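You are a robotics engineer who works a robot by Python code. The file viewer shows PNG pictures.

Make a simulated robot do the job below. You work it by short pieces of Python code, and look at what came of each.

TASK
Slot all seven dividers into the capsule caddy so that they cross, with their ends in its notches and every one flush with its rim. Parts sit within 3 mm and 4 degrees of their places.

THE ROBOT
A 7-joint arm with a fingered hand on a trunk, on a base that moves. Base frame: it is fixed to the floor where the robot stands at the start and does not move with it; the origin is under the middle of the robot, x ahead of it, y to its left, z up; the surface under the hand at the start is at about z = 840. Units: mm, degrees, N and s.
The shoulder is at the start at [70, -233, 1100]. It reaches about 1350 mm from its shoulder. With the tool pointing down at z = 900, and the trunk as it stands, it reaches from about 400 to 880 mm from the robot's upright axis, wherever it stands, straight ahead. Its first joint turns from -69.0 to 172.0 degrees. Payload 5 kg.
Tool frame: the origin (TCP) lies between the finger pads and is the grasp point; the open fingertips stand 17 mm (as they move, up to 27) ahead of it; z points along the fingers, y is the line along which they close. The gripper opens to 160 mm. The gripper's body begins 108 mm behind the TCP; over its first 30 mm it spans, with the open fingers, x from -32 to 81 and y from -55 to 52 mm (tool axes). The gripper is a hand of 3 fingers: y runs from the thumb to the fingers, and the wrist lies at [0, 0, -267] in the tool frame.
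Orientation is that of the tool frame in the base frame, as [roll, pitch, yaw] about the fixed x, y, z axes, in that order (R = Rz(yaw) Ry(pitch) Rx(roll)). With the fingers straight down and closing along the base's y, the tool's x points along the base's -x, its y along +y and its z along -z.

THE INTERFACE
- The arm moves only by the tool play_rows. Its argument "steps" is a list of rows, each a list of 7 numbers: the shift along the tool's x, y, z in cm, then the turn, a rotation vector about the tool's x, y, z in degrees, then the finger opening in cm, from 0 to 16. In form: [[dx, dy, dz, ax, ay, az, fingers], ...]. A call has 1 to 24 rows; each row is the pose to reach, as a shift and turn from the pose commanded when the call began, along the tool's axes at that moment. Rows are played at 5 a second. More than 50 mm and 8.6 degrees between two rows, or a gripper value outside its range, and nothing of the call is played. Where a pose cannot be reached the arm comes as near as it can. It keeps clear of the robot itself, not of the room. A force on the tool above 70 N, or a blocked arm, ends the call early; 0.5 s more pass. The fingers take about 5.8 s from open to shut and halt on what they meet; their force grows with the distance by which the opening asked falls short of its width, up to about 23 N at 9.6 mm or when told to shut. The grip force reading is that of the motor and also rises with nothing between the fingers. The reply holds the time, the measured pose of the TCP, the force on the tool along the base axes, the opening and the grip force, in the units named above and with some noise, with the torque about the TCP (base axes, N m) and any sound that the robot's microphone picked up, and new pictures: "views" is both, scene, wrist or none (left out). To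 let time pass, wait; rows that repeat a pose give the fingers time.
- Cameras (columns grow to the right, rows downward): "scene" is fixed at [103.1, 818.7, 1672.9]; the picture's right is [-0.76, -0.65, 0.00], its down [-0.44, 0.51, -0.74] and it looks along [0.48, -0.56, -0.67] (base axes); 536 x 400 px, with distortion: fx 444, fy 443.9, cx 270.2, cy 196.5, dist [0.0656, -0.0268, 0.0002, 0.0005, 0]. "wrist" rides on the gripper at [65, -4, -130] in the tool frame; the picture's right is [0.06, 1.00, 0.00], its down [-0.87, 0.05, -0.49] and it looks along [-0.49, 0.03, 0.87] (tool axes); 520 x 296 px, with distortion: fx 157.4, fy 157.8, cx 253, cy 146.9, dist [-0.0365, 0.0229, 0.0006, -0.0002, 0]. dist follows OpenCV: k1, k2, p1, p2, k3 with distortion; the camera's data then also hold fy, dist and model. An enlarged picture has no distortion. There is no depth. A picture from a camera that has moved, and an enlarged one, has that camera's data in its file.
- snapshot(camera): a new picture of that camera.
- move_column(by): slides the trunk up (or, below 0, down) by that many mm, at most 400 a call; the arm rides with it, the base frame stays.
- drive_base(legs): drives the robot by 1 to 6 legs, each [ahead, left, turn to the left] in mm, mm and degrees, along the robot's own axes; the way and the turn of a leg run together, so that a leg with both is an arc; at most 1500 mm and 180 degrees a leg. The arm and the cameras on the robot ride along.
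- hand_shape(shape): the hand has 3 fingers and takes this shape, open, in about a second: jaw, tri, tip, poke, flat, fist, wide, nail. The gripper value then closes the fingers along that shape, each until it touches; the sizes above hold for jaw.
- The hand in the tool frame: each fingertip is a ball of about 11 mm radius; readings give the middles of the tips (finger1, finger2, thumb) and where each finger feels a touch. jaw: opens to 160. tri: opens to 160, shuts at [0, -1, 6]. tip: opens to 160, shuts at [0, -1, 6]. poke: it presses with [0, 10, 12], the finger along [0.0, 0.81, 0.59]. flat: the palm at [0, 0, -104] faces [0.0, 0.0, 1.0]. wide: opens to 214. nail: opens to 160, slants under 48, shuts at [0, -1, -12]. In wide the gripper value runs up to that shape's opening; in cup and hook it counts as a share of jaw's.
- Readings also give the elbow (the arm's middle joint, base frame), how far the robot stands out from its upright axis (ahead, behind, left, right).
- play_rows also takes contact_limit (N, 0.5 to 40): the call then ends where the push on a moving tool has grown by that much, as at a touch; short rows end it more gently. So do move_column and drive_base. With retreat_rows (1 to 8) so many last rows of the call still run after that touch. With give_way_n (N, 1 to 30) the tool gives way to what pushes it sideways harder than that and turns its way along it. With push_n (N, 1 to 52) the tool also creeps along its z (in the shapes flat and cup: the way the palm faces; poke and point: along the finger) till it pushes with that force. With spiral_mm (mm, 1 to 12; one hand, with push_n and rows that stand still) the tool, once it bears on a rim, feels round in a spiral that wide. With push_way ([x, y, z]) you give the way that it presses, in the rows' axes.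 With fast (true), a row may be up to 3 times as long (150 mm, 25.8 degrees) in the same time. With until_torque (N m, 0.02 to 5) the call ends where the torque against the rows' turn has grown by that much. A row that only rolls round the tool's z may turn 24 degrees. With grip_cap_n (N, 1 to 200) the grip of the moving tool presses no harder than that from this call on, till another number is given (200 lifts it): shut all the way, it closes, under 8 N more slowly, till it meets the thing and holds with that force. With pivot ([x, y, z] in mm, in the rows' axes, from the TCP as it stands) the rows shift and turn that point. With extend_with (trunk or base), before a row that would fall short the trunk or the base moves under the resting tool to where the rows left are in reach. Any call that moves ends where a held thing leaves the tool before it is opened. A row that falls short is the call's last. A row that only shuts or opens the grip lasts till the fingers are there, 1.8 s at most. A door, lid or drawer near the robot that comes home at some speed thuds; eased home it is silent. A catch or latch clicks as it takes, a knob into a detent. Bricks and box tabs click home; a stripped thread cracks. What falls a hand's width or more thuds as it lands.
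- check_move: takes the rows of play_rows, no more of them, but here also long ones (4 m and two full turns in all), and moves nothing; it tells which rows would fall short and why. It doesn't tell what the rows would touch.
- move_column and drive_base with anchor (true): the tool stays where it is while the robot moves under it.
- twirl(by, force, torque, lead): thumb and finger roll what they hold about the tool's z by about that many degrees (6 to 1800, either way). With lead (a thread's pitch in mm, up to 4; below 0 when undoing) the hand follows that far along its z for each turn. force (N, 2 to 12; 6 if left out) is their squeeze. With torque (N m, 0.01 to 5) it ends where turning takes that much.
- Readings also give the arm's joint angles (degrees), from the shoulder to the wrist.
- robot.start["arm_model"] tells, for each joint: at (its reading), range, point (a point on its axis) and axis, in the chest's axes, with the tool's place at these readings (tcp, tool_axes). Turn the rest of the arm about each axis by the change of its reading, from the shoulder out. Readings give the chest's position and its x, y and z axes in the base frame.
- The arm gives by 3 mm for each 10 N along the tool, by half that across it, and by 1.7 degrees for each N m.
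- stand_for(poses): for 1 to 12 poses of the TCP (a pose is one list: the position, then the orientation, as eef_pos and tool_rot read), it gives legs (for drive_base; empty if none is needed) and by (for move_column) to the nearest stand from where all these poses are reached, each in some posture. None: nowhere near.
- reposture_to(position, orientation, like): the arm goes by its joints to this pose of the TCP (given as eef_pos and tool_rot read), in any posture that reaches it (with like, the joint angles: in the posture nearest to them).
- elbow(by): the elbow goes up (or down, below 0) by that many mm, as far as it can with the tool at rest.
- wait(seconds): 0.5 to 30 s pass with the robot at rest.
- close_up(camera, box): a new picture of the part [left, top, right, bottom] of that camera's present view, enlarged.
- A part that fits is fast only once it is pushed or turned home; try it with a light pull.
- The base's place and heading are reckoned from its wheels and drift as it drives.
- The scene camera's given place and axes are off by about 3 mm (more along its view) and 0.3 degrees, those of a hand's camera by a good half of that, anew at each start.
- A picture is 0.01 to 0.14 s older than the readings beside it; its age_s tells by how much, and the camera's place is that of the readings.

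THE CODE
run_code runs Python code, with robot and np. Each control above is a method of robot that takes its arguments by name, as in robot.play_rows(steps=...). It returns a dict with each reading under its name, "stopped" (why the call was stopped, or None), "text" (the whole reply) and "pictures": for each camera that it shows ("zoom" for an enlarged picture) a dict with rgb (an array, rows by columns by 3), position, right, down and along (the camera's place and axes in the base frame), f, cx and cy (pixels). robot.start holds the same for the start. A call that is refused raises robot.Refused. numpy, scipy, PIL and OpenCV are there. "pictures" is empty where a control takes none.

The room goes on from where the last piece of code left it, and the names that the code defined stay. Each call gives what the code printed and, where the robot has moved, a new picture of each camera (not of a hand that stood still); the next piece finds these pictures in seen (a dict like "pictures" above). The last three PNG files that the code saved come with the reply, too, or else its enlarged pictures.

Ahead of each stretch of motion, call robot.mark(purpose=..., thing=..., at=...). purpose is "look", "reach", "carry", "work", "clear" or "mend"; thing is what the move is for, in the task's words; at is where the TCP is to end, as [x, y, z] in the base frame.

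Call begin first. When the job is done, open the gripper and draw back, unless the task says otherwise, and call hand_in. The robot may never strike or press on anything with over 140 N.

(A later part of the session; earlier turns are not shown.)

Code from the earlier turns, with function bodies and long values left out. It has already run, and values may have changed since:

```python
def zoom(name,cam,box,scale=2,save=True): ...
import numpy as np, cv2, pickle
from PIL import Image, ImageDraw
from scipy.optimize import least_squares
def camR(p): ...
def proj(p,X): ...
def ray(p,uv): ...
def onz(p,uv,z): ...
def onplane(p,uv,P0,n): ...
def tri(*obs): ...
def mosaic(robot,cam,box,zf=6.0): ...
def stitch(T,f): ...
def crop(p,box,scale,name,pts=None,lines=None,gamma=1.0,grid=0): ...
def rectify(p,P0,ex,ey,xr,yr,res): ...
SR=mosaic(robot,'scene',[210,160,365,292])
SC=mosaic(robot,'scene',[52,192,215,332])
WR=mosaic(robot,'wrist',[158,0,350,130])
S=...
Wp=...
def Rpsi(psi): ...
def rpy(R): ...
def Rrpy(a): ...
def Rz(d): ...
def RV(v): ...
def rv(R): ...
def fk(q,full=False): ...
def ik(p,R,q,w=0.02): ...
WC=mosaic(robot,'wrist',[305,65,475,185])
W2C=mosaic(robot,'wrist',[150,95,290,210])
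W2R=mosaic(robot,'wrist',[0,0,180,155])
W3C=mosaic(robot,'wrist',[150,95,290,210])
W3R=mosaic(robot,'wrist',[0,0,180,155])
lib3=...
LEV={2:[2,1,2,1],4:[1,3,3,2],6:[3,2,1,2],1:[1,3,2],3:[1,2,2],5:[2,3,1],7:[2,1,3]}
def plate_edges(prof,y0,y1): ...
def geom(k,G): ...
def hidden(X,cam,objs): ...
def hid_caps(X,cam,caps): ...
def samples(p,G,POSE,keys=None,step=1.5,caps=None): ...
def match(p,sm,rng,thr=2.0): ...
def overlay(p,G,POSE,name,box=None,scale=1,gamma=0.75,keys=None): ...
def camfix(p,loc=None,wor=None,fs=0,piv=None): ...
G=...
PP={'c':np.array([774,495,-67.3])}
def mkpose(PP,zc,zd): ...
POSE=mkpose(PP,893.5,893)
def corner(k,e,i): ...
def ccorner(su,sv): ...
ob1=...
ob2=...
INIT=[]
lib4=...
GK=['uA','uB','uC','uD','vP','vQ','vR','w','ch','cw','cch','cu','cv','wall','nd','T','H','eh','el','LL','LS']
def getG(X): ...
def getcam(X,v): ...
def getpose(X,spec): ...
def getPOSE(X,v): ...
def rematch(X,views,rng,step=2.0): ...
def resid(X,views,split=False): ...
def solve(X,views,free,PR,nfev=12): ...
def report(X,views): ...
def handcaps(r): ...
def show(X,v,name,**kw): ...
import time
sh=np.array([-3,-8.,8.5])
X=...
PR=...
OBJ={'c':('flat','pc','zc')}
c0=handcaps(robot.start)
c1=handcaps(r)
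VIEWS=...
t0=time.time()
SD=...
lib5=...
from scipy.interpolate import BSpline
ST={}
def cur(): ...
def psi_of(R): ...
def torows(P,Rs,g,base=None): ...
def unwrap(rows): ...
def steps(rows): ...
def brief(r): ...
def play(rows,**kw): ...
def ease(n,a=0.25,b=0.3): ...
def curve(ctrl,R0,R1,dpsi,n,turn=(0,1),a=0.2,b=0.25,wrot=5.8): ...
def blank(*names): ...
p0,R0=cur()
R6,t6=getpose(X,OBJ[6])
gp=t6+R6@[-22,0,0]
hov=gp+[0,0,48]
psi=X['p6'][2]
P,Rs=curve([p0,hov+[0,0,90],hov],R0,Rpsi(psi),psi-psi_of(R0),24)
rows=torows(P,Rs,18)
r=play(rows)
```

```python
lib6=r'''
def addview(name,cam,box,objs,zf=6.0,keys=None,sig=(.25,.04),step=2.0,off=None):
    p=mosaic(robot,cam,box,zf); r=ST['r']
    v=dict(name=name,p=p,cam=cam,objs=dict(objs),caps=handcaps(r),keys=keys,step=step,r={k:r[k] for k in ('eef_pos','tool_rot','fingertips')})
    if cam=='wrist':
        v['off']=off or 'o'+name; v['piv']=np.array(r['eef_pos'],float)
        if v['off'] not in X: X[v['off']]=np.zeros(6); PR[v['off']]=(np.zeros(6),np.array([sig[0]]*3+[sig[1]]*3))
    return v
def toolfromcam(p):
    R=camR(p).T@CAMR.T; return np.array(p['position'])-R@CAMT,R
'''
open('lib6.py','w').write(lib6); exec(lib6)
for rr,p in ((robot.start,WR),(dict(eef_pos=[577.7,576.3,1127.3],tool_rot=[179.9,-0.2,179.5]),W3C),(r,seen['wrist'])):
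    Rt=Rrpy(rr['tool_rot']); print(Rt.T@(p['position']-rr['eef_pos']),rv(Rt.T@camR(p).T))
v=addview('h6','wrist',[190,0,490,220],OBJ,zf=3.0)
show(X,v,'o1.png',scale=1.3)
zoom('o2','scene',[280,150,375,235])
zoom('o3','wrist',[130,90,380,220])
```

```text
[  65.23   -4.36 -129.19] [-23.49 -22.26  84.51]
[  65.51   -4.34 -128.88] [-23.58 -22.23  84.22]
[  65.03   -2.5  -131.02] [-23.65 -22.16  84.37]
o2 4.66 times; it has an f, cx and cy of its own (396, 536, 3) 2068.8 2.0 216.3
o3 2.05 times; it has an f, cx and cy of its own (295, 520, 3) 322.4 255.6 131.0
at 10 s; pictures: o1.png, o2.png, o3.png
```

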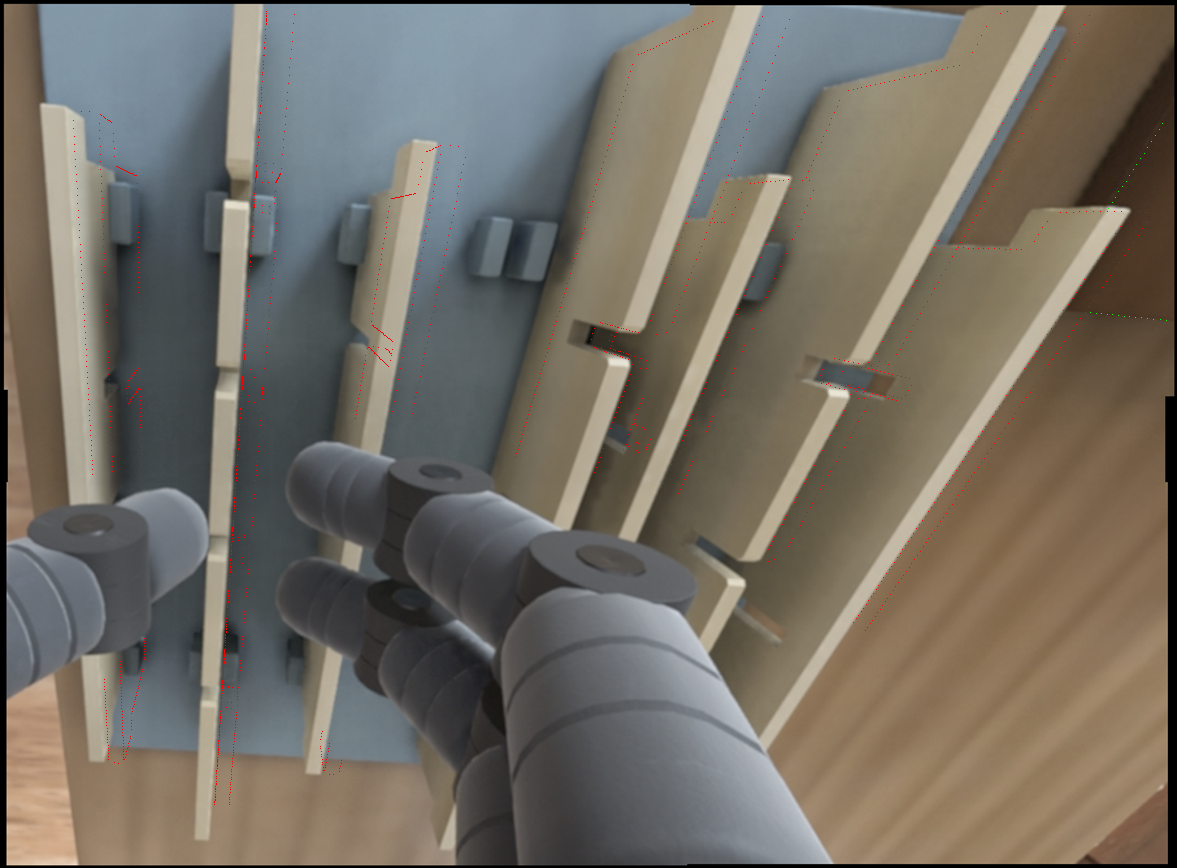

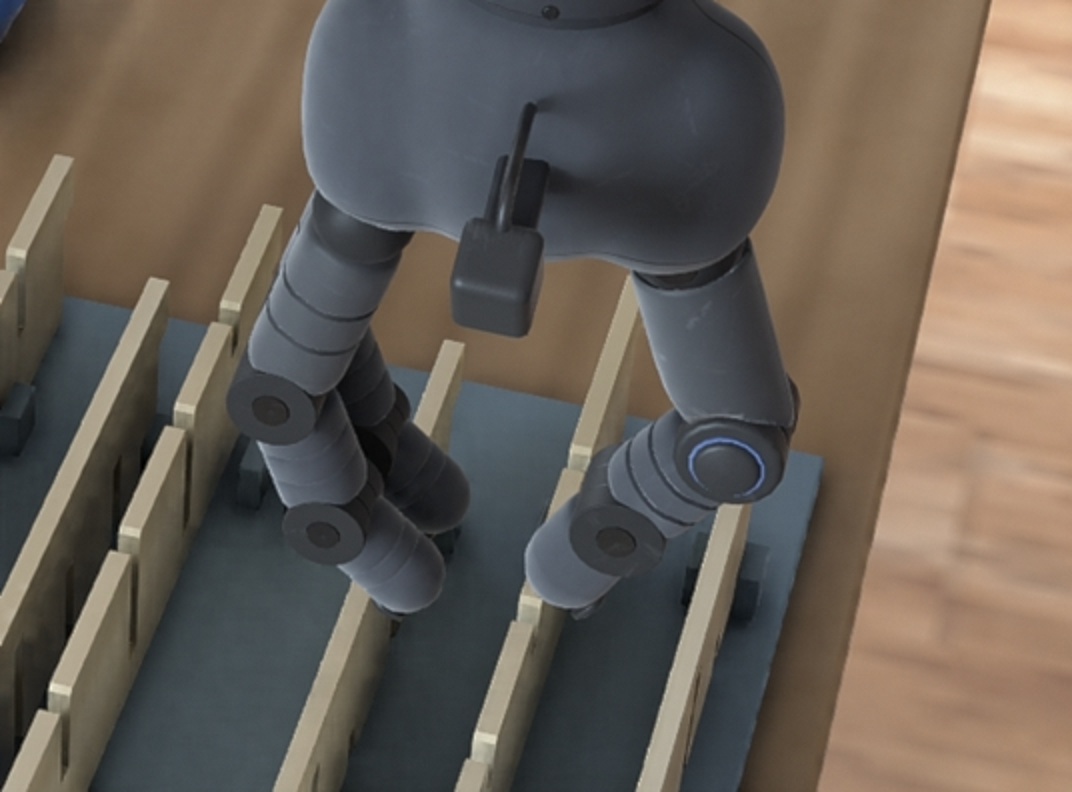

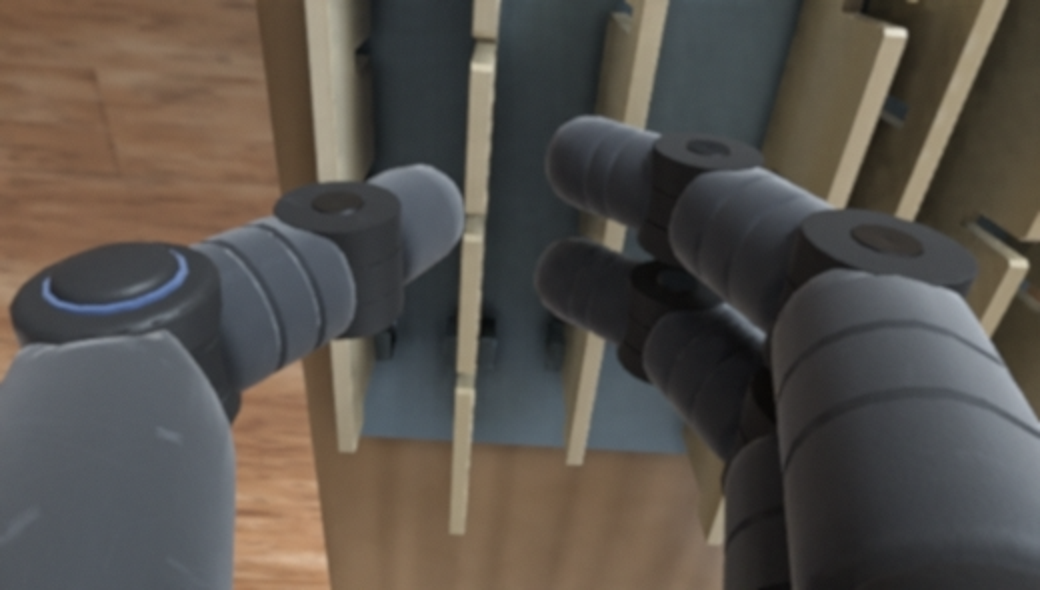

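```python
print(ST['r']['text'])
r=robot.wait(seconds=0.5); ST['r']=r; print(r['text'])
p=robot.snapshot(camera='wrist')['pictures']['wrist']; Rt=Rrpy(r['tool_rot']); print(p['position'],v['p']['position'],Rt.T@(p['position']-r['eef_pos']),rv(Rt.T@camR(p).T))
X['oh6']=np.r_[Rt[:,1]*7,0,0,0]; PR['oh6']=(np.zeros(6),np.array([5,5,5,.5,.5,.5]))
for rng in (8,5,3,2):
    rematch(X,[v],rng); SD=solve(X,[v],['oh6'],PR)
report(X,[v]); print(X['oh6'],SD)
show(X,v,'o1.png',scale=1.3)
```

```text
clock: 9.9
eef_pos: [495.0, 147.2, 951.6]
tool_rot: [179.9, 0.1, 112.6]
contact_force: [0.1, 0.2, -0.2]
moment: [-0.03, -0.01, 0.0]
gripper_width: 18.4
grip_force: 0.0
shape: jaw
fingertips: [[14.7, 18.7, 5.9], [-15.0, 18.9, 6.2], [-0.2, -21.8, 4.4]]
joint angles: [140.4, 46.2, -126.9, 126.7, -72.6, 27.3, 140.6]
elbow: [244.3, -194.8, 1403.4]
joints allow a turn about the tool's z of: [30.0, -310.0]
trunk travel left (down, up): [-490.0, 450.0]
robot x, y, heading: [-96.8, 423.4, -0.7]
stands out: [674.0, 280.0, 280.0, 720.0]
chest position: [-95.3, 420.6, 1100.3]
chest axes: [[1.0, -0.008, -0.0034], [0.008, 1.0, 0.0042], [0.0033, -0.0042, 1.0]]
clock: 10.4
eef_pos: [495.4, 146.9, 951.2]
tool_rot: [180.0, 0.1, 112.6]
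contact_force: [0.0, 0.6, 0.2]
mean force: [0.17, 0.42, 0.0]
moment: [0.02, -0.01, 0.02]
gripper_width: 18.4
grip_force: 0.0
shape: jaw
fingertips: [[14.7, 18.7, 5.9], [-15.0, 18.9, 6.2], [-0.2, -21.8, 4.4]]
joint angles: [140.3, 46.2, -126.9, 126.6, -72.6, 27.3, 140.6]
elbow: [242.8, -193.9, 1401.1]
trunk travel left (down, up): [-490.0, 450.0]
robot x, y, heading: [-96.8, 423.4, -0.7]
stands out: [674.0, 280.0, 280.0, 720.0]
chest position: [-95.2, 420.5, 1100.3]
chest axes: [[1.0, -0.008, -0.0034], [0.008, 1.0, 0.0043], [0.0034, -0.0043, 1.0]]
[ 467.9  206.1 1082.2] [ 467.4  206.4 1082.5] [  64.99   -2.64 -131.11] [-23.68 -22.09  84.4 ]
h6 c:10/0.35 1:182/0.11 2:179/0.18 3:118/0.17 4:143/0.31 5:136/0.26 6:361/0.54 7:208/0.48
[ 7.07  2.47 -0.72 -0.01  0.09  0.07] {'oh6': array([0.04, 0.05, 0.08, 0.03, 0.02, 0.01])}
at 10 s; pictures: scene, wrist, o1.png
```

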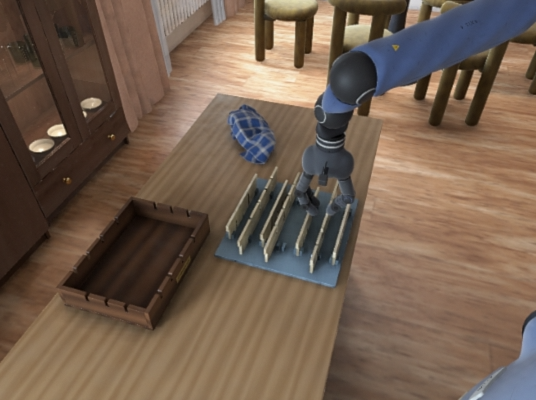

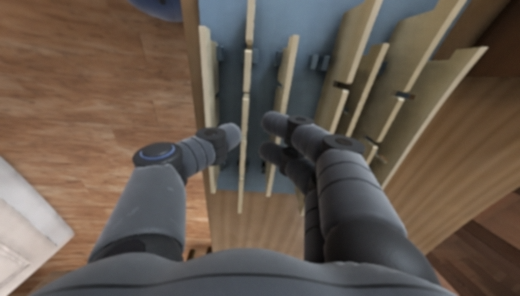

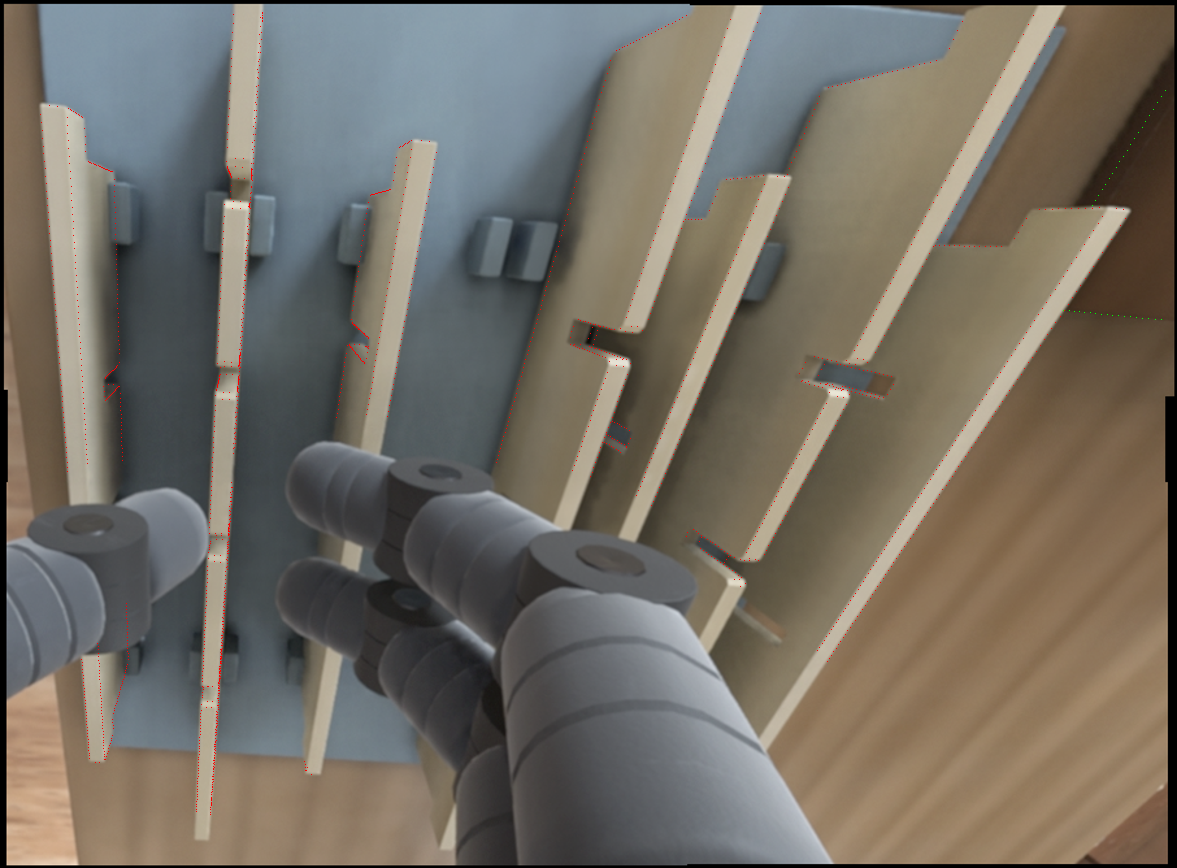

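```python
v6=addview('h6b','wrist',[190,0,400,220],OBJ,zf=5.0,sig=(2.0,0.15)); X['oh6b']=X['oh6'].copy()
s6=addview('s6','scene',[280,160,369,227],OBJ)
for rng in (5,3,2):
    rematch(X,[v6],rng); SD=solve(X,[v6],['oh6b'],PR)
report(X,[v6]); print(X['oh6b'])
CAMT=np.array([65.1,-3.6,-130.0]); CAMR=RV([-23.6,-22.17,84.38])
c=getcam(X,v6); c0=camfix(v6['p'],None,X['oh6b'],piv=v6['piv']); tt,RR=toolfromcam(c0); print(tt,rpy(RR))
tips=np.array(r['fingertips'])@RR.T+tt
def circ(c,C,rad,n=60):
    d=C-c['position']; L=np.linalg.norm(d); d=d/L; a=np.cross(c['down'],d); a/=np.linalg.norm(a); b=np.cross(d,a); th=np.linspace(0,2*np.pi,n)
    return proj(c,C-d*rad*rad/L+rad*np.sqrt(1-(rad/L)**2)*(np.cos(th)[:,None]*a+np.sin(th)[:,None]*b))
q=proj(c,tips).mean(0); crop(c,(q[0]-300,q[1]-170,q[0]+300,q[1]+200),2,'o1.png',lines=[circ(c,t,11) for t in tips],gamma=0.7)
c=getcam(X,s6); q=proj(c,tips).mean(0); crop(c,(q[0]-170,q[1]-170,q[0]+220,q[1]+90),3,'o2.png',lines=[circ(c,t,11) for t in tips],gamma=0.7,grid=20)
blank('o3.png')
```

```text
h6b 1:5/0.59 2:74/0.08 3:118/0.22 4:145/0.49 5:125/0.35 6:361/0.64 7:207/0.50
[ 6.91  2.47 -0.86  0.06  0.07  0.09]
[503.46 149.76 951.45] [179.93   0.01 112.69]
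at 10 s; pictures: o1.png, o2.png, o3.png
```

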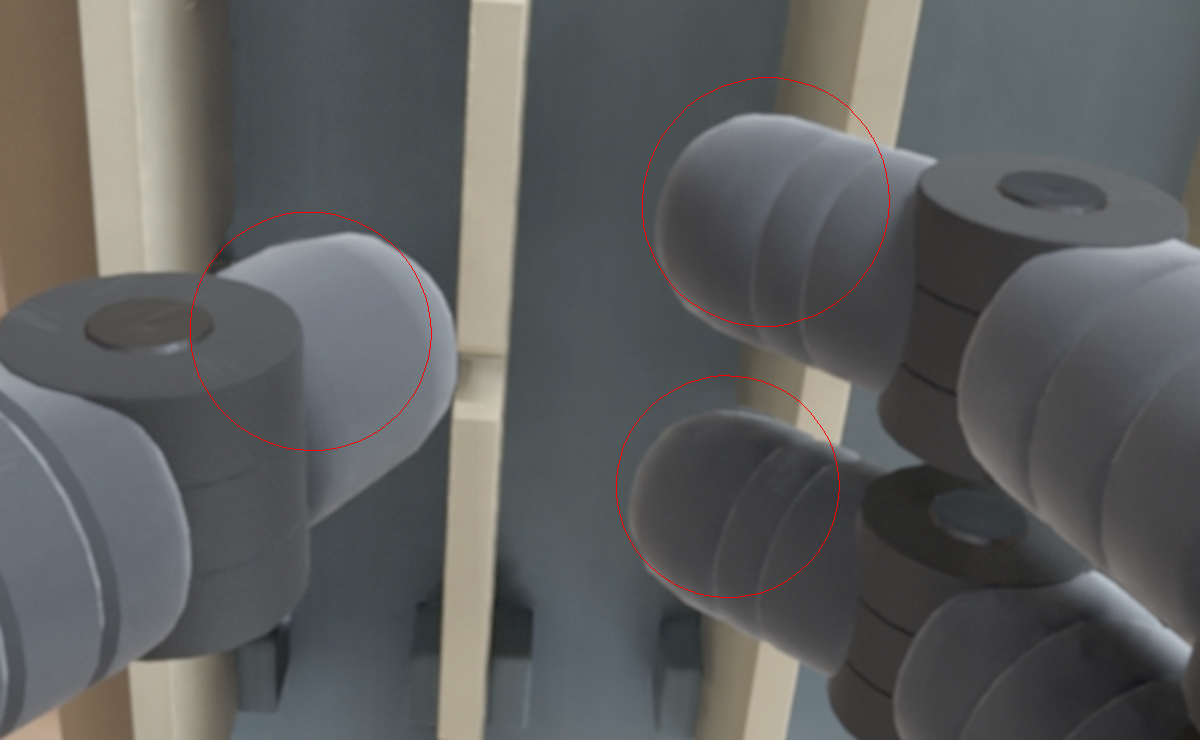

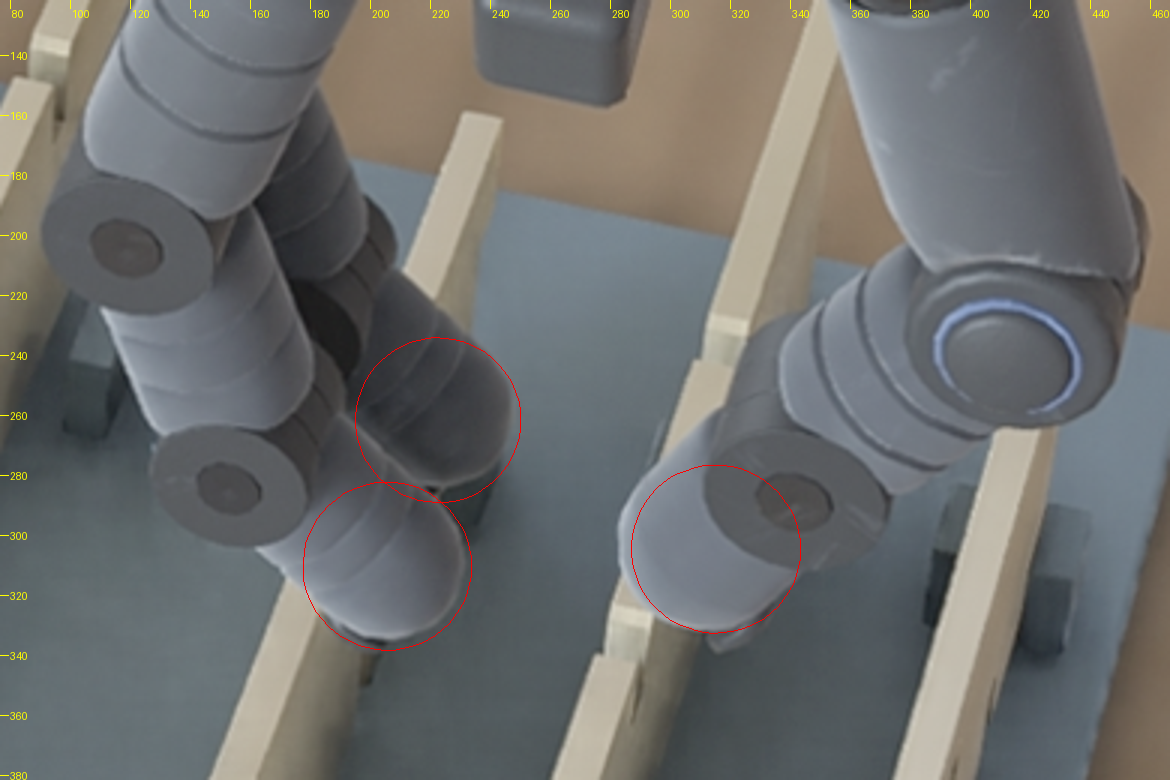

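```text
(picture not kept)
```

```python
v['r']=v6['r']; PR['oh6']=(np.zeros(6),np.array([5,5,5,.5,.5,.5]))
PR['o0']=(np.zeros(6),np.array([5,5,2,.15,.15,.5])); PR['o1']=(np.zeros(6),np.array([2,2,2,.15,.15,.15]))
cw=getcam(X,v6); qw=proj(cw,tips).mean(0); ow=np.array([int(qw[0]-300),int(qw[1]-170)])
cs_=getcam(X,s6); qs=proj(cs_,tips).mean(0); os_=np.array([int(qs[0]-170),int(qs[1]-170)])
VIEWS+= [v,v6]
for rng in (2,2):
    rematch(X,VIEWS,rng); SD=solve(X,VIEWS,list(X),PR,6)
report(X,VIEWS)
def dump():
    for k in X: print(k,X[k]) if k!='G' else print({a:round(float(b),2) for a,b in getG(X).items()})
dump()
AW=[[(765,114),(735,119),(700,137),(672,170),(658,210),(658,250),(675,290)],[(725,410),(690,418),(660,440),(638,475),(631,515),(645,560)],[(355,233),(385,242),(420,272),(445,305),(456,350),(452,395),(420,450)]]
AS=[[(440,505),(458,535),(465,565),(458,598),(435,628),(400,640),(360,633),(330,612)],[(490,365),(508,395),(511,425),(500,455),(475,477),(445,485)],[(640,475),(622,510),(619,545),(630,582),(660,615),(700,631),(740,628),(770,612)]]
cw=getcam(X,v6); cs_=getcam(X,s6)
Rc=camR(cw).T; CR=CAMR@RV(X['mount'][3:]); RT=Rc@CR.T
def f(x):
    t=cw['position']-RT@x[:3]; T=np.array(r['fingertips'])@RT.T+t; o=[]
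    for c,A,of,s in ((cw,AW,ow,2),(cs_,AS,os_,3)):
        for i in range(3):
            d=ray(c,(np.array(A[i])+.5)/s-.5+of); o.append(np.linalg.norm(np.cross(T[i]-c['position'],d),axis=1)-x[3+(i==2)])
    return np.concatenate(o)
s=least_squares(f,np.r_[CAMT,10,11]); print(s.x,s.fun.std(),CAMT+CAMR@X['mount'][:3]); print(cw['position']-RT@s.x[:3],rpy(RT))
tT=cw['position']-RT@s.x[:3]
for nm,a,b in (('f dip',(1052,188),(229,489)),('t dip',(148,324),(793,503))):
    P_,e=tri((cw,(np.array(a)+.5)/2-.5+ow),(cs_,(np.array(b)+.5)/3-.5+os_)); print(nm,RT.T@(P_-tT),e)
blank('o1.png')
```

```text
SR 1:338/0.11 2:381/0.16 3:349/0.09 4:430/0.10 5:329/0.09 6:389/0.13 7:341/0.12
SC c:1195/0.15
WR c:91/0.43 1:330/0.10 2:379/0.15 3:317/0.15 4:373/0.29 5:245/0.25 6:108/0.65
WC c:769/0.35 1:66/0.09 2:58/0.17
W3R c:61/0.22 2:393/0.40 3:329/0.40 4:411/0.23 5:316/0.38 6:231/0.47 7:20/0.29
W3C c:1067/0.17
h6 c:10/0.40 1:226/0.10 2:195/0.18 3:125/0.16 4:149/0.25 5:137/0.15 6:382/0.53 7:210/0.35
h6b 1:41/0.29 2:87/0.09 3:125/0.18 4:152/0.39 5:127/0.36 6:381/0.60 7:213/0.38
{'uA': -96.93, 'uB': -49.94, 'uC': 2.97, 'uD': 65.94, 'vP': -35.09, 'vQ': 10.81, 'vR': 55.86, 'w': 7.22, 'ch': 1.58, 'cw': 7.28, 'cch': 1.34, 'cu': 148.82, 'cv': 106.81, 'wall': 8.91, 'nd': 17.8, 'T': 6.06, 'H': 54.68, 'eh': 17.5, 'el': 9.02, 'LL': 148.19, 'LS': 106.25, 'cH': 60.0}
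scene [-1.18 -5.5   3.55 -0.26 -0.02  0.22]
mount [ 3.87  0.22  0.56 -0.16  0.26 -0.36]
fs [0.  0.1]
o0 [ 2.77 -3.37  0.32 -0.03 -0.05 -0.  ]
o1 [-0.18  0.89  0.53 -0.05 -0.12  0.25]
zc [904.44]
zd [902.31]
pc [770.49 491.35 -66.89]
p1 [706.47 213.2  112.38]
p2 [667.09 192.37 112.39]
p3 [625.16 179.56 -67.64]
p4 [604.67 170.22 112.38]
p5 [543.82 146.18 112.37]
p6 [504.16 126.89 -67.61]
p7 [462.47 112.81 -67.62]
oh6 [ 3.98  1.81 -0.49 -0.11  0.1   0.24]
oh6b [ 3.87  1.77 -0.62 -0.03  0.1   0.26]
[  66.04   -3.16 -131.42   10.33   12.18] 0.32779775046687976 [  64.87    0.3  -129.62]
[504.05 149.32 949.89] [-180.      0.08  112.86]
f dip [ 26.6   37.76 -11.93] [0.01 0.01]
t dip [ 12.16 -33.06 -16.97] [0.01 0.01]
at 10 s; pictures: o1.png
```

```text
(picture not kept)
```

```python
CT=np.array([65.8,-3.2,-131.0])
d=CAMR.T@(CT-CAMT)-X['mount'][:3]; X['mount'][:3]+=d
done=set()
for w_ in VIEWS:
    if w_['cam']=='wrist' and w_['off'] not in done: X[w_['off']][:3]-=camR(w_['p']).T@d; done.add(w_['off'])
PR['mount']=(np.r_[X['mount'][:3],0,0,0],np.array([.01,.01,.01,.18,.18,.18]))
PR['o1']=PR['oh6b']=(np.zeros(6),np.array([4,4,2,.15,.15,.2]))
rematch(X,VIEWS,2); solve(X,VIEWS,list(X),PR,6); dump()
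lib7=r'''
def tool_of(v):
    c=getcam(X,v); R=camR(c).T@(CAMR@RV(X['mount'][3:])).T; return c['position']-R@CT,R
def rel(a,b): return a[1].T@(b[0]-a[0]),a[1].T@b[1]
def comp(a,b): return a[0]+a[1]@b[0],a[1]@b[1]
def inv(a): return -a[1].T@a[0],a[1].T
def opose(spec): R,t=getpose(X,spec); return t,R
'''
open('lib7.py','w').write(lib7); exec(lib7)
T=tool_of(v6); t6,R6=opose(OBJ[6]); gp=t6+R6@[-22,0,-1.0]; Rg=Rpsi(X['p6'][2])
print(T[0],rpy(T[1]),gp)
P,Rs=curve([T[0],gp+[0,0,36],gp+[0,0,22],gp],T[1],Rg,0,7,turn=(0,.5))
rows=torows(P,Rs,13,base=T); print(np.array(rows))
robot.mark(purpose='reach',thing='first long divider',at=list(map(float,gp)))
r=play(rows,contact_limit=5)
```

```text
{'uA': -96.93, 'uB': -49.94, 'uC': 2.97, 'uD': 65.94, 'vP': -35.09, 'vQ': 10.81, 'vR': 55.86, 'w': 7.22, 'ch': 1.58, 'cw': 7.28, 'cch': 1.34, 'cu': 148.82, 'cv': 106.81, 'wall': 8.91, 'nd': 17.8, 'T': 6.06, 'H': 54.68, 'eh': 17.5, 'el': 9.02, 'LL': 148.19, 'LS': 106.25, 'cH': 60.0}
scene [-1.18 -5.5   3.55 -0.26 -0.02  0.22]
mount [ 0.44 -0.1  -1.2  -0.16  0.26 -0.36]
fs [0.  0.1]
o0 [ 3.69  0.13 -1.06 -0.03 -0.05 -0.  ]
o1 [ 0.76  4.38 -0.85 -0.05 -0.12  0.25]
zc [904.44]
zd [902.31]
pc [770.49 491.35 -66.89]
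p1 [706.47 213.2  112.38]
p2 [667.09 192.37 112.39]
p3 [625.16 179.56 -67.64]
p4 [604.67 170.22 112.38]
p5 [543.82 146.18 112.37]
p6 [504.16 126.89 -67.61]
p7 [462.47 112.81 -67.62]
oh6 [ 7.57  2.3  -1.86 -0.11  0.1   0.24]
oh6b [ 7.45  2.26 -1.99 -0.03  0.1   0.26]
[504.   149.55 950.32] [-180.      0.08  112.86] [495.78 147.23 901.31]
[[ 0.03 -0.24  0.39 -0.    0.01  0.06  1.3 ]
 [ 0.08 -0.63  1.15 -0.    0.04  0.25  1.3 ]
 [ 0.11 -0.85  1.97 -0.    0.07  0.42  1.3 ]
 [ 0.11 -0.85  2.83 -0.    0.08  0.47  1.3 ]
 [ 0.11 -0.85  3.69 -0.    0.08  0.47  1.3 ]
 [ 0.11 -0.85  4.53 -0.    0.08  0.47  1.3 ]
 [ 0.11 -0.85  4.9  -0.    0.08  0.47  1.3 ]]
t 12.9 pos [489.7, 143.2, 903.7] rot [180.0, 0.0, 112.0] F [0.1, -0.2, 0.6] M [0.01, -0.01, -0.01] w 12.7 gf 0.1 stop None
   tips [[15.2, 17.3, 6.8], [-15.9, 16.6, 6.4], [0.3, -19.0, 5.2]] q [137.4, 46.9, -129.0, 128.8, -69.9, 22.5, 142.6] {"joints allow a turn about the tool's z of": [30.0, -310.0]}
at 13 s; pictures: scene, wrist
```

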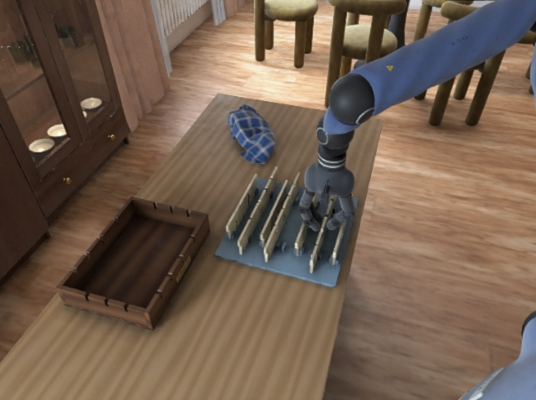

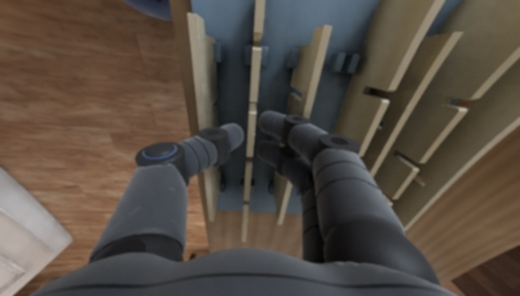

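```python
lib8=r'''
def handcaps(r,T=None):
    t,R=T if T is not None else (np.array(r['eef_pos']),Rrpy(r['tool_rot'])); Tp=np.array(r['fingertips']); C=[]
    for i,tip in enumerate(Tp):
        if i<2: dis=tip+[0,19,-18.]; mid=np.array([tip[0],tip[1]*0.6+46,-48.]); base=np.array([tip[0],38,-108.])
        else: dis=tip+[0,-11.3,-21.4]; mid=np.array([0,tip[1]*0.6-47,-46.]); base=np.array([0,-36,-108.])
        C+=[(tip,dis,13.+(i==2)),(dis,mid,17.5),(mid,base,22.)]
    C.append((np.array([0,-25,-140.]),np.array([0,25,-140.]),38.)); C.append((np.array([0,0,-150.]),np.array([0,0,-330.]),45.))
    return [(R@a+t,R@b+t,rr) for a,b,rr in C]
def score(v):
    D=resid(X,[v],True); return sum((np.abs(r)<1.0).sum() for r in D.values())
def locate(name,box,objs,zf=3.0,off0=None,keys=None,rngs=(10,7,5,3,2,2),tries=True):
    v=addview(name,'wrist',box,objs,zf=zf,sig=(8,0.3),keys=keys); o=v['off']; best=None
    off0=np.array(ST.get('off',np.zeros(6)) if off0 is None else off0,float); Rt=cur()[1]
    for d in ([(0,0,0),(0,2.5,0),(0,-2.5,0),(2.5,0,0),(-2.5,0,0)] if tries else [(0,0,0)]):
        X[o]=off0+np.r_[Rt@d,0,0,0]
        for rng in rngs:
            v['caps']=handcaps(v['r'],tool_of(v)); rematch(X,[v],rng); solve(X,[v],[o],PR,5)
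        s=score(v)
        if best is None or s>best[0]: best=(s,X[o].copy())
    X[o]=best[1]; v['caps']=handcaps(v['r'],tool_of(v)); rematch(X,[v],2); SD=solve(X,[v],[o],PR,5); report(X,[v]); ST['off']=X[o].copy()
    T=tool_of(v); ST['T']=T; print('  tool',T[0],rpy(T[1]),'off',X[o],'minus reading',T[0]-cur()[0])
    LOG.append((name,T,cur())); return v
def intool(T,O):
    t,R=rel(T,O); R=R if R[0,0]<0 else R@Rz(180); return t,rv(R@np.diag([-1,1,-1.]))
'''
open('lib8.py','w').write(lib8); exec(lib8); LOG=[]
ST['off']=X['oh6b'].copy()
g6=locate('g6',[170,0,500,230],OBJ)
print(intool(ST['T'],opose(OBJ[6])), 'err',ST['T'][0]-gp)
show(X,g6,'o1.png',scale=1.2)
```

```text
g6 1:107/0.16 2:132/0.17 3:100/0.15 4:109/0.28 5:62/1.31 6:262/0.29 7:230/0.41
  tool [496.93 146.11 901.63] [-179.87    0.1   112.35] off [ 8.17  2.75 -1.11 -0.12  0.11  0.28] minus reading [ 7.23  2.91 -2.07]
(array([-20.53,  -0.62,  -0.65]), array([-0.13,  0.1 , -0.04])) err [ 1.15 -1.12  0.31]
at 13 s; pictures: o1.png
```

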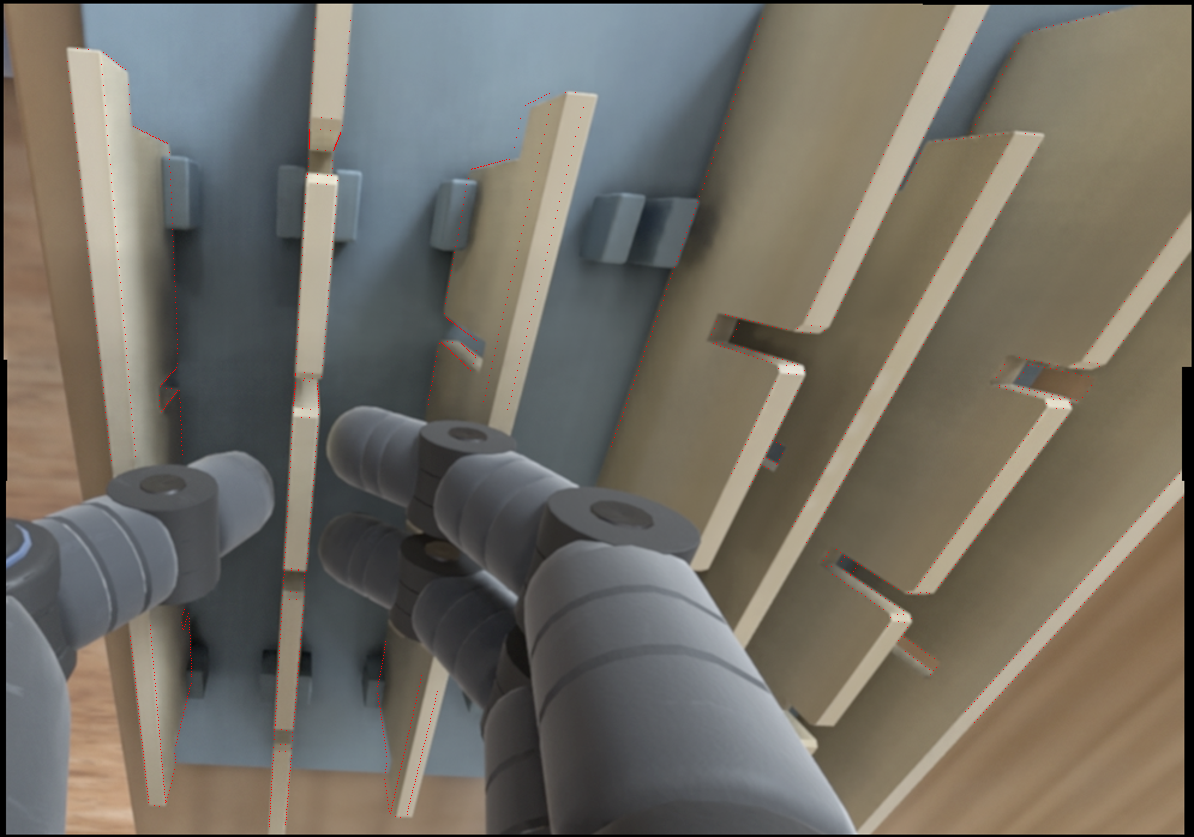

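```python
lib9=r'''
def freeobj(k,name,pose,views,sig=(5,5,5,5,5,5)):
    X[name]=np.zeros(6); PR[name]=(np.zeros(6),np.array(sig,float)); sp=('free',name,pose[1].copy(),pose[0].copy())
    for v in views: v['objs'][k]=sp
    return sp
def fitobj(k,views,starts=None,rngs=(8,6,4,3,2,2),extra=()):
    sp=views[0]['objs'][k]; name=sp[1]; best=None; old=[v.get('keys') for v in views]
    for v in views: v['keys']=[k]
    for st in (starts or [np.zeros(6)]):
        st=np.array(st,float); X[name]=np.r_[sp[2]@st[:3],sp[2]@st[3:]]
        for rng in rngs:
            rematch(X,views,rng)
            if not any(v['m'] for v in views): break
            solve(X,views,[name],PR,5)
        s=sum(score(v) for v in views if v['m'])
        if best is None or s>best[0]: best=(s,X[name].copy())
    X[name]=best[1]
    for v,o in zip(views,old): v['keys']=o
    rematch(X,views,2); SD=solve(X,views,[name,*extra],PR,5); report(X,views)
    print('  obj',k,'moved (own axes)',sp[2].T@X[name][:3],sp[2].T@X[name][3:],'sd',SD[name]); return opose(sp)
def sbox(P,m=8):
    uv=proj(camfix(robot.start['pictures']['scene'],None,X['scene']),np.array(P)); a=uv.min(0)-m; b=uv.max(0)+m
    return [int(max(0,a[0])),int(max(0,a[1])),int(min(536,b[0])),int(min(400,b[1]))]
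def objpts(k,pose): return geom(k,getG(X))[0].reshape(-1,3)@pose[1].T+pose[0]
'''
open('lib9.py','w').write(lib9); exec(lib9)
sg=addview('sg6','scene',[262,165,362,280],OBJ); sg['caps']=handcaps(ST['r'],ST['T'])
freeobj(5,'f5a',opose(OBJ[5]),[g6,sg])
fitobj(5,[g6,sg],starts=[[0,-4,0,4,0,0],[0,-2,0,2,0,0],[0,-6,0,6,0,0]],extra=['og6'])
print(intool(tool_of(g6),opose(g6['objs'][5])))
show(X,sg,'o1.png',scale=1.6)
```

```text
g6 1:107/0.17 2:132/0.16 3:100/0.13 4:109/0.27 5:216/0.21 6:262/0.30 7:227/0.41
sg6 2:140/0.10 3:314/0.09 4:433/0.08 5:163/0.15 6:309/0.30 7:186/0.33
  obj 5 moved (own axes) [-0.13 -2.21  0.2 ] [ 2.28 -0.11  0.03] sd [0.08 0.07 0.2  0.09 0.13 0.03]
(array([-17.91,  45.61,  -0.96]), array([ 2.16,  0.2 , -0.05]))
at 13 s; pictures: o1.png
```

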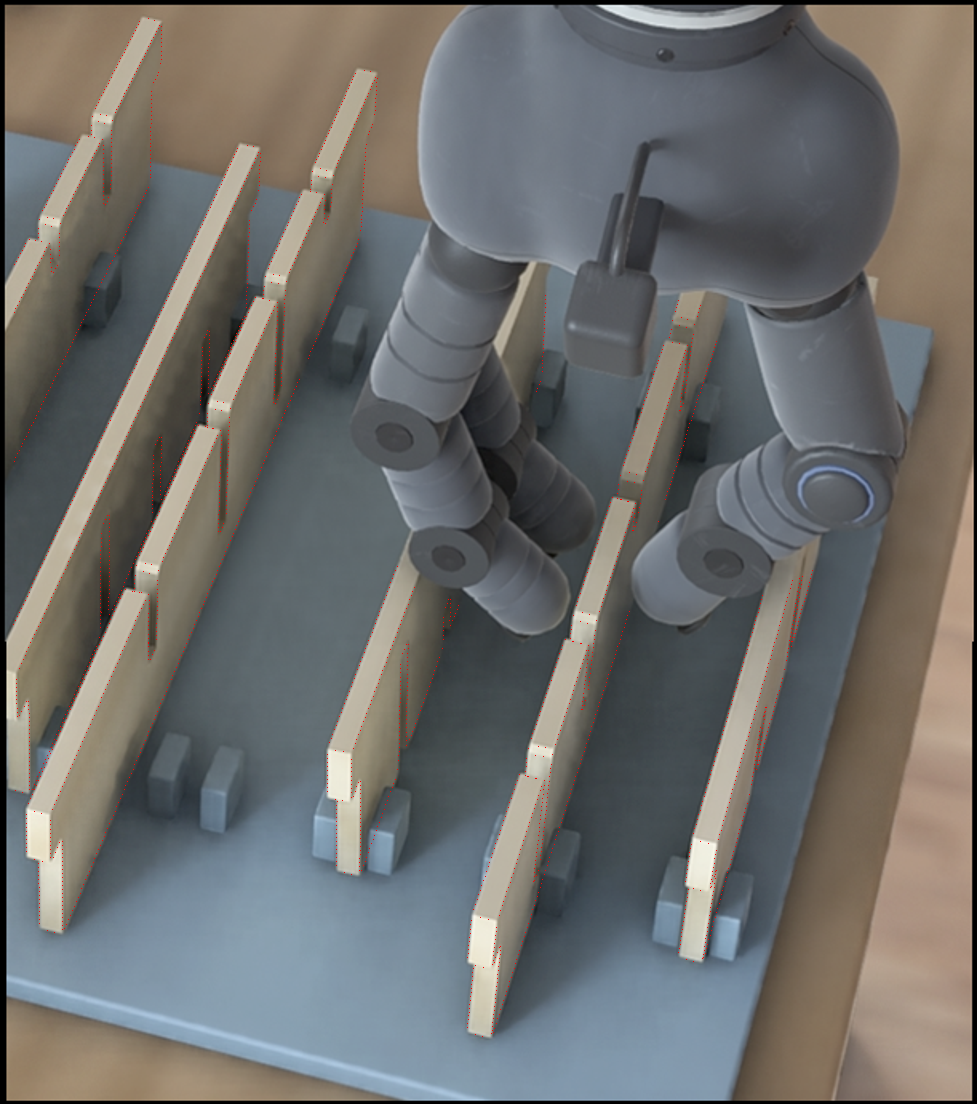

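```python
robot.mark(purpose='reach',thing='first long divider',at=list(map(float,cur()[0])))
r=play([[0,0,0,0,0,0,0]],grip_cap_n=14); print(r['text'])
c6=locate('c6',[170,0,500,230],OBJ,keys=[1,2,3,4,7],tries=False)
sc=addview('sc6','scene',[280,160,362,280],OBJ); sc['caps']=handcaps(ST['r'],ST['T'])
freeobj(6,'f6a',opose(OBJ[6]),[c6,sc]); O=fitobj(6,[c6,sc],extra=['oc6']); H=rel(tool_of(c6),O); print(intool(tool_of(c6),O))
show(X,c6,'o1.png',scale=1.2)
```

```text
t 14.1 pos [489.9, 143.3, 903.5] rot [180.0, 0.0, 112.0] F [0.4, -0.1, -0.8] M [0.0, -0.05, -0.01] w 1.7 gf 13.2 stop None
   tips [[15.5, 9.8, 5.7], [-15.0, 10.8, 6.0], [-0.2, -12.7, 4.2]] q [137.4, 46.9, -128.9, 128.8, -69.9, 22.5, 142.6] {'mean force': [0.36, -0.14, 0.77], 'touch': [[14.9, 2.6, 6.2], [-15.5, 2.3, 5.4], [0.2, -4.6, 3.4]], "joints allow a turn about the tool's z of": [30.0, -310.0]}
clock: 14.1
eef_pos: [489.9, 143.3, 903.5]
tool_rot: [180.0, 0.0, 112.0]
contact_force: [0.4, -0.1, -0.8]
mean force: [0.36, -0.14, 0.77]
moment: [0.0, -0.05, -0.01]
gripper_width: 1.7
grip_force: 13.2
shape: jaw
fingertips: [[15.5, 9.8, 5.7], [-15.0, 10.8, 6.0], [-0.2, -12.7, 4.2]]
touch: [[14.9, 2.6, 6.2], [-15.5, 2.3, 5.4], [0.2, -4.6, 3.4]]
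joint angles: [137.4, 46.9, -128.9, 128.8, -69.9, 22.5, 142.6]
elbow: [255.4, -200.3, 1381.0]
joints allow a turn about the tool's z of: [30.0, -310.0]
trunk travel left (down, up): [-490.0, 450.0]
robot x, y, heading: [-96.8, 423.4, -0.7]
stands out: [660.0, 280.0, 280.0, 726.0]
chest position: [-96.8, 420.0, 1099.6]
chest axes: [[1.0, -0.008, -0.0036], [0.008, 1.0, 0.0044], [0.0036, -0.0044, 1.0]]
c6 1:110/0.15 2:134/0.16 3:106/0.15 4:113/0.28 7:226/0.38
  tool [497.09 146.23 901.4 ] [-179.93    0.08  112.34] off [ 8.12  2.72 -1.14 -0.1   0.12  0.28] minus reading [ 7.19  2.93 -2.1 ]
c6 1:110/0.15 2:134/0.16 3:106/0.14 4:113/0.29 7:226/0.39
sc6 3:105/0.07 4:248/0.10 5:160/0.12 6:274/0.12 7:195/0.22
  obj 6 moved (own axes) [ 0.8  -0.77 -0.32] [ 0.38  0.05 -0.05] sd [1.2  2.05 2.35 0.25 0.17 0.04]
(array([-21.38,  -1.58,  -0.56]), array([-0.45,  0.13,  0.  ]))
at 14 s; pictures: scene, wrist, o1.png
```

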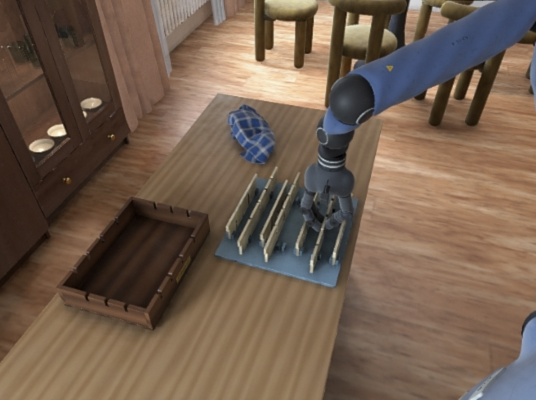

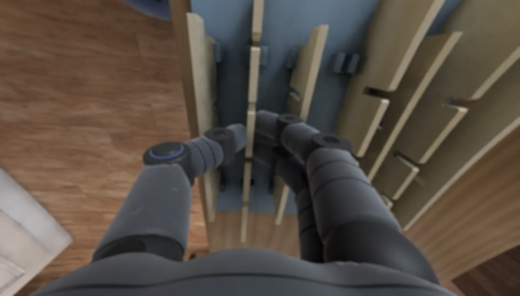

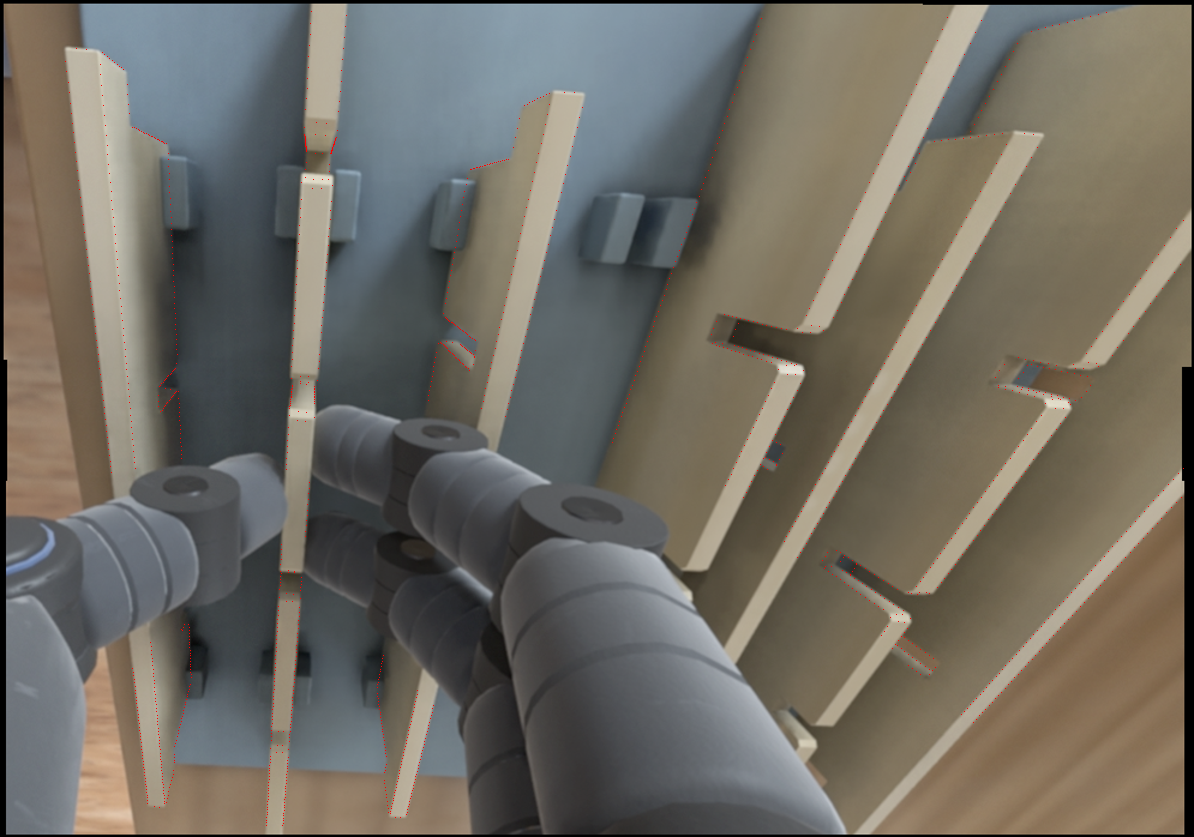

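```python
lib9=lib9.replace("for v,o in zip(views,old): v['keys']=o","for v,o in zip(views,old): v['keys']=o if (o is None or k in o) else list(o)+[k]"); exec(lib9)
lib10=r'''
PLACE={2:'vP',4:'vQ',6:'vR',7:'uA',1:'uB',5:'uC',3:'uD'}
def home(k,C=None):
    C=C or opose(OBJ['c']); g=getG(X)
    return comp(C,(np.array([0,-g[PLACE[k]],0.]),np.eye(3)) if k%2==0 else (np.array([g[PLACE[k]],0,0.]),Rz(-90)))
def up(T,h): return T[0]+[0,0,h],T[1]
def herr(k,O,C=None):
    t,R=rel(home(k,C),O); print('  vs home: along,across,up',t,'roll,pitch,yaw',rv(R)); return t,rv(R)
def wrap(a): return (a+180)%360-180
'''
open('lib10.py','w').write(lib10); exec(lib10)
O=fitobj(6,[c6,sc],extra=['oc6']); T=tool_of(c6); H=rel(T,O); print(intool(T,O))
Tg=up(comp(home(6),inv(H)),54.7+14); print(Tg[0],rpy(Tg[1]))
P,Rs=curve([T[0],T[0]+[0,0,45],T[0]+[0,0,105],Tg[0]+[0,0,40],Tg[0]],T[1],Tg[1],0,18,turn=(.2,.9),a=.3,b=.3)
rows=torows(P,Rs,0,base=T); print(steps(rows)); ck=robot.check_move(steps=rows)['text']; print(ck)
assert ck.startswith('every')
robot.mark(purpose='carry',thing='first long divider',at=list(map(float,Tg[0]-T[0]+cur()[0])))
r=play(rows)
```

```text
c6 1:109/0.15 2:134/0.17 3:106/0.15 4:113/0.30 7:226/0.36 6:234/0.28
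sc6 3:105/0.07 4:248/0.10 5:160/0.12 6:274/0.13 7:195/0.22
  obj 6 moved (own axes) [ 0.03 -0.86  0.44] [ 0.36  0.13 -0.04] sd [0.06 0.11 0.22 0.12 0.1  0.02]
(array([-20.6 ,  -1.65,  -1.35]), array([-0.41,  0.2 , -0.01]))
[712.53 489.02 971.71] [-179.59    0.2   113.09]
(np.float64(35.51266634284295), np.float64(0.1070114059906805))
every row is in reach
fingertips at the last pose, as now bent (base frame): [[710.0, 502.0, 967.0], [722.0, 475.0, 967.0], [695.0, 480.0, 969.0]]
t 18.0 pos [706.0, 484.7, 972.9] rot [-179.4, 0.1, 112.5] F [1.1, 0.3, -1.5] M [0.01, 0.0, 0.01] w 0.5 gf 14.0 stop None
   tips [[15.2, 9.8, 7.4], [-15.1, 9.3, 6.6], [-0.2, -12.7, 4.2]] q [126.7, 7.0, -120.0, 86.1, -68.4, 38.1, 143.5] {'touch': [[15.2, 1.9, 6.5], [-15.2, 1.7, 6.2], [0.1, -4.8, 4.5]], "joints allow a turn about the tool's z of": [30.0, -330.0]}
at 18 s; pictures: scene, wrist
```

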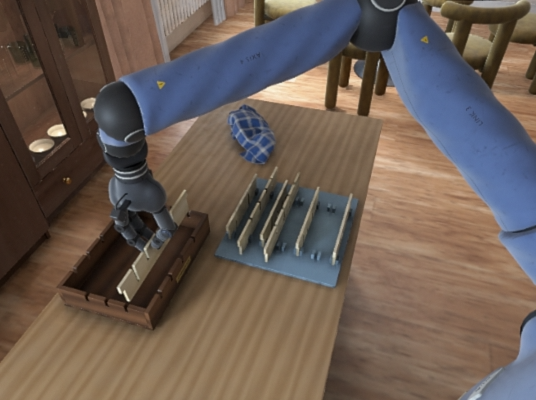

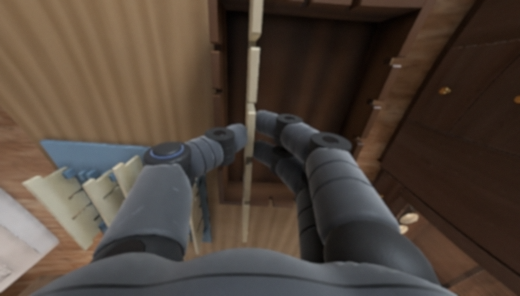

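```python
lib11=r'''
def measure(k,H,name,off0=None,tries=True,pics=True,zf=3.0):
    objs={a:b for a,b in OBJ.items() if a!=k}; inc=['c']+[a for a in INC if a!=k]
    off=np.array(ST['off'] if off0 is None else off0); p,R=cur()
    w=locate('w'+name,[110,0,420,250],objs,keys=inc,off0=off,tries=tries,zf=zf)
    O=comp(ST['T'],H); s=addview('s'+name,'scene',sbox(np.vstack([objpts(k,O),objpts(k,home(k))]),10),objs,keys=inc); s['caps']=handcaps(ST['r'],ST['T'])
    freeobj(k,'f'+name,O,[w,s],sig=(3,3,3,3,3,3))
    st=[np.zeros(6)]+([[0,0,0,a,b,0] for a,b in ((2,0),(-2,0),(0,1),(0,-1))] if tries else [])
    O=fitobj(k,[w,s],starts=st,extra=[w['off']]); T=tool_of(w); ST['T']=T; print('  in tool',*intool(T,O)); herr(k,O)
    if pics: show(X,w,'o1.png',scale=1.1); show(X,s,'o2.png',scale=1.5); blank('o3.png')
    ST['w'],ST['s']=w,s; ALL.append((w,s)); return T,O
'''
open('lib11.py','w').write(lib11); exec(lib11); INC=[]; ALL=[]
T,O=measure(6,H,'6h')
```

```text
w6h c:517/0.21
  tool [709.53 490.81 972.06] [-179.31    0.13  112.89] off [ 3.91  4.6  -0.11 -0.09  0.09  0.27] minus reading [ 3.53  6.11 -0.84]
w6h c:494/0.20 6:312/0.21
s6h c:497/0.14 6:326/0.12
  obj 6 moved (own axes) [ 0.03  0.89 -0.72] [-3.94 -0.15  0.64] sd [0.1  0.04 0.14 0.05 0.11 0.02]
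  in tool [-20.64  -0.66  -0.72] [ 3.59  0.07 -0.66]
  vs home: along,across,up [-2.8  -1.25 68.31] roll,pitch,yaw [-4.22 -0.07  0.44]
at 18 s; pictures: o1.png, o2.png, o3.png
```

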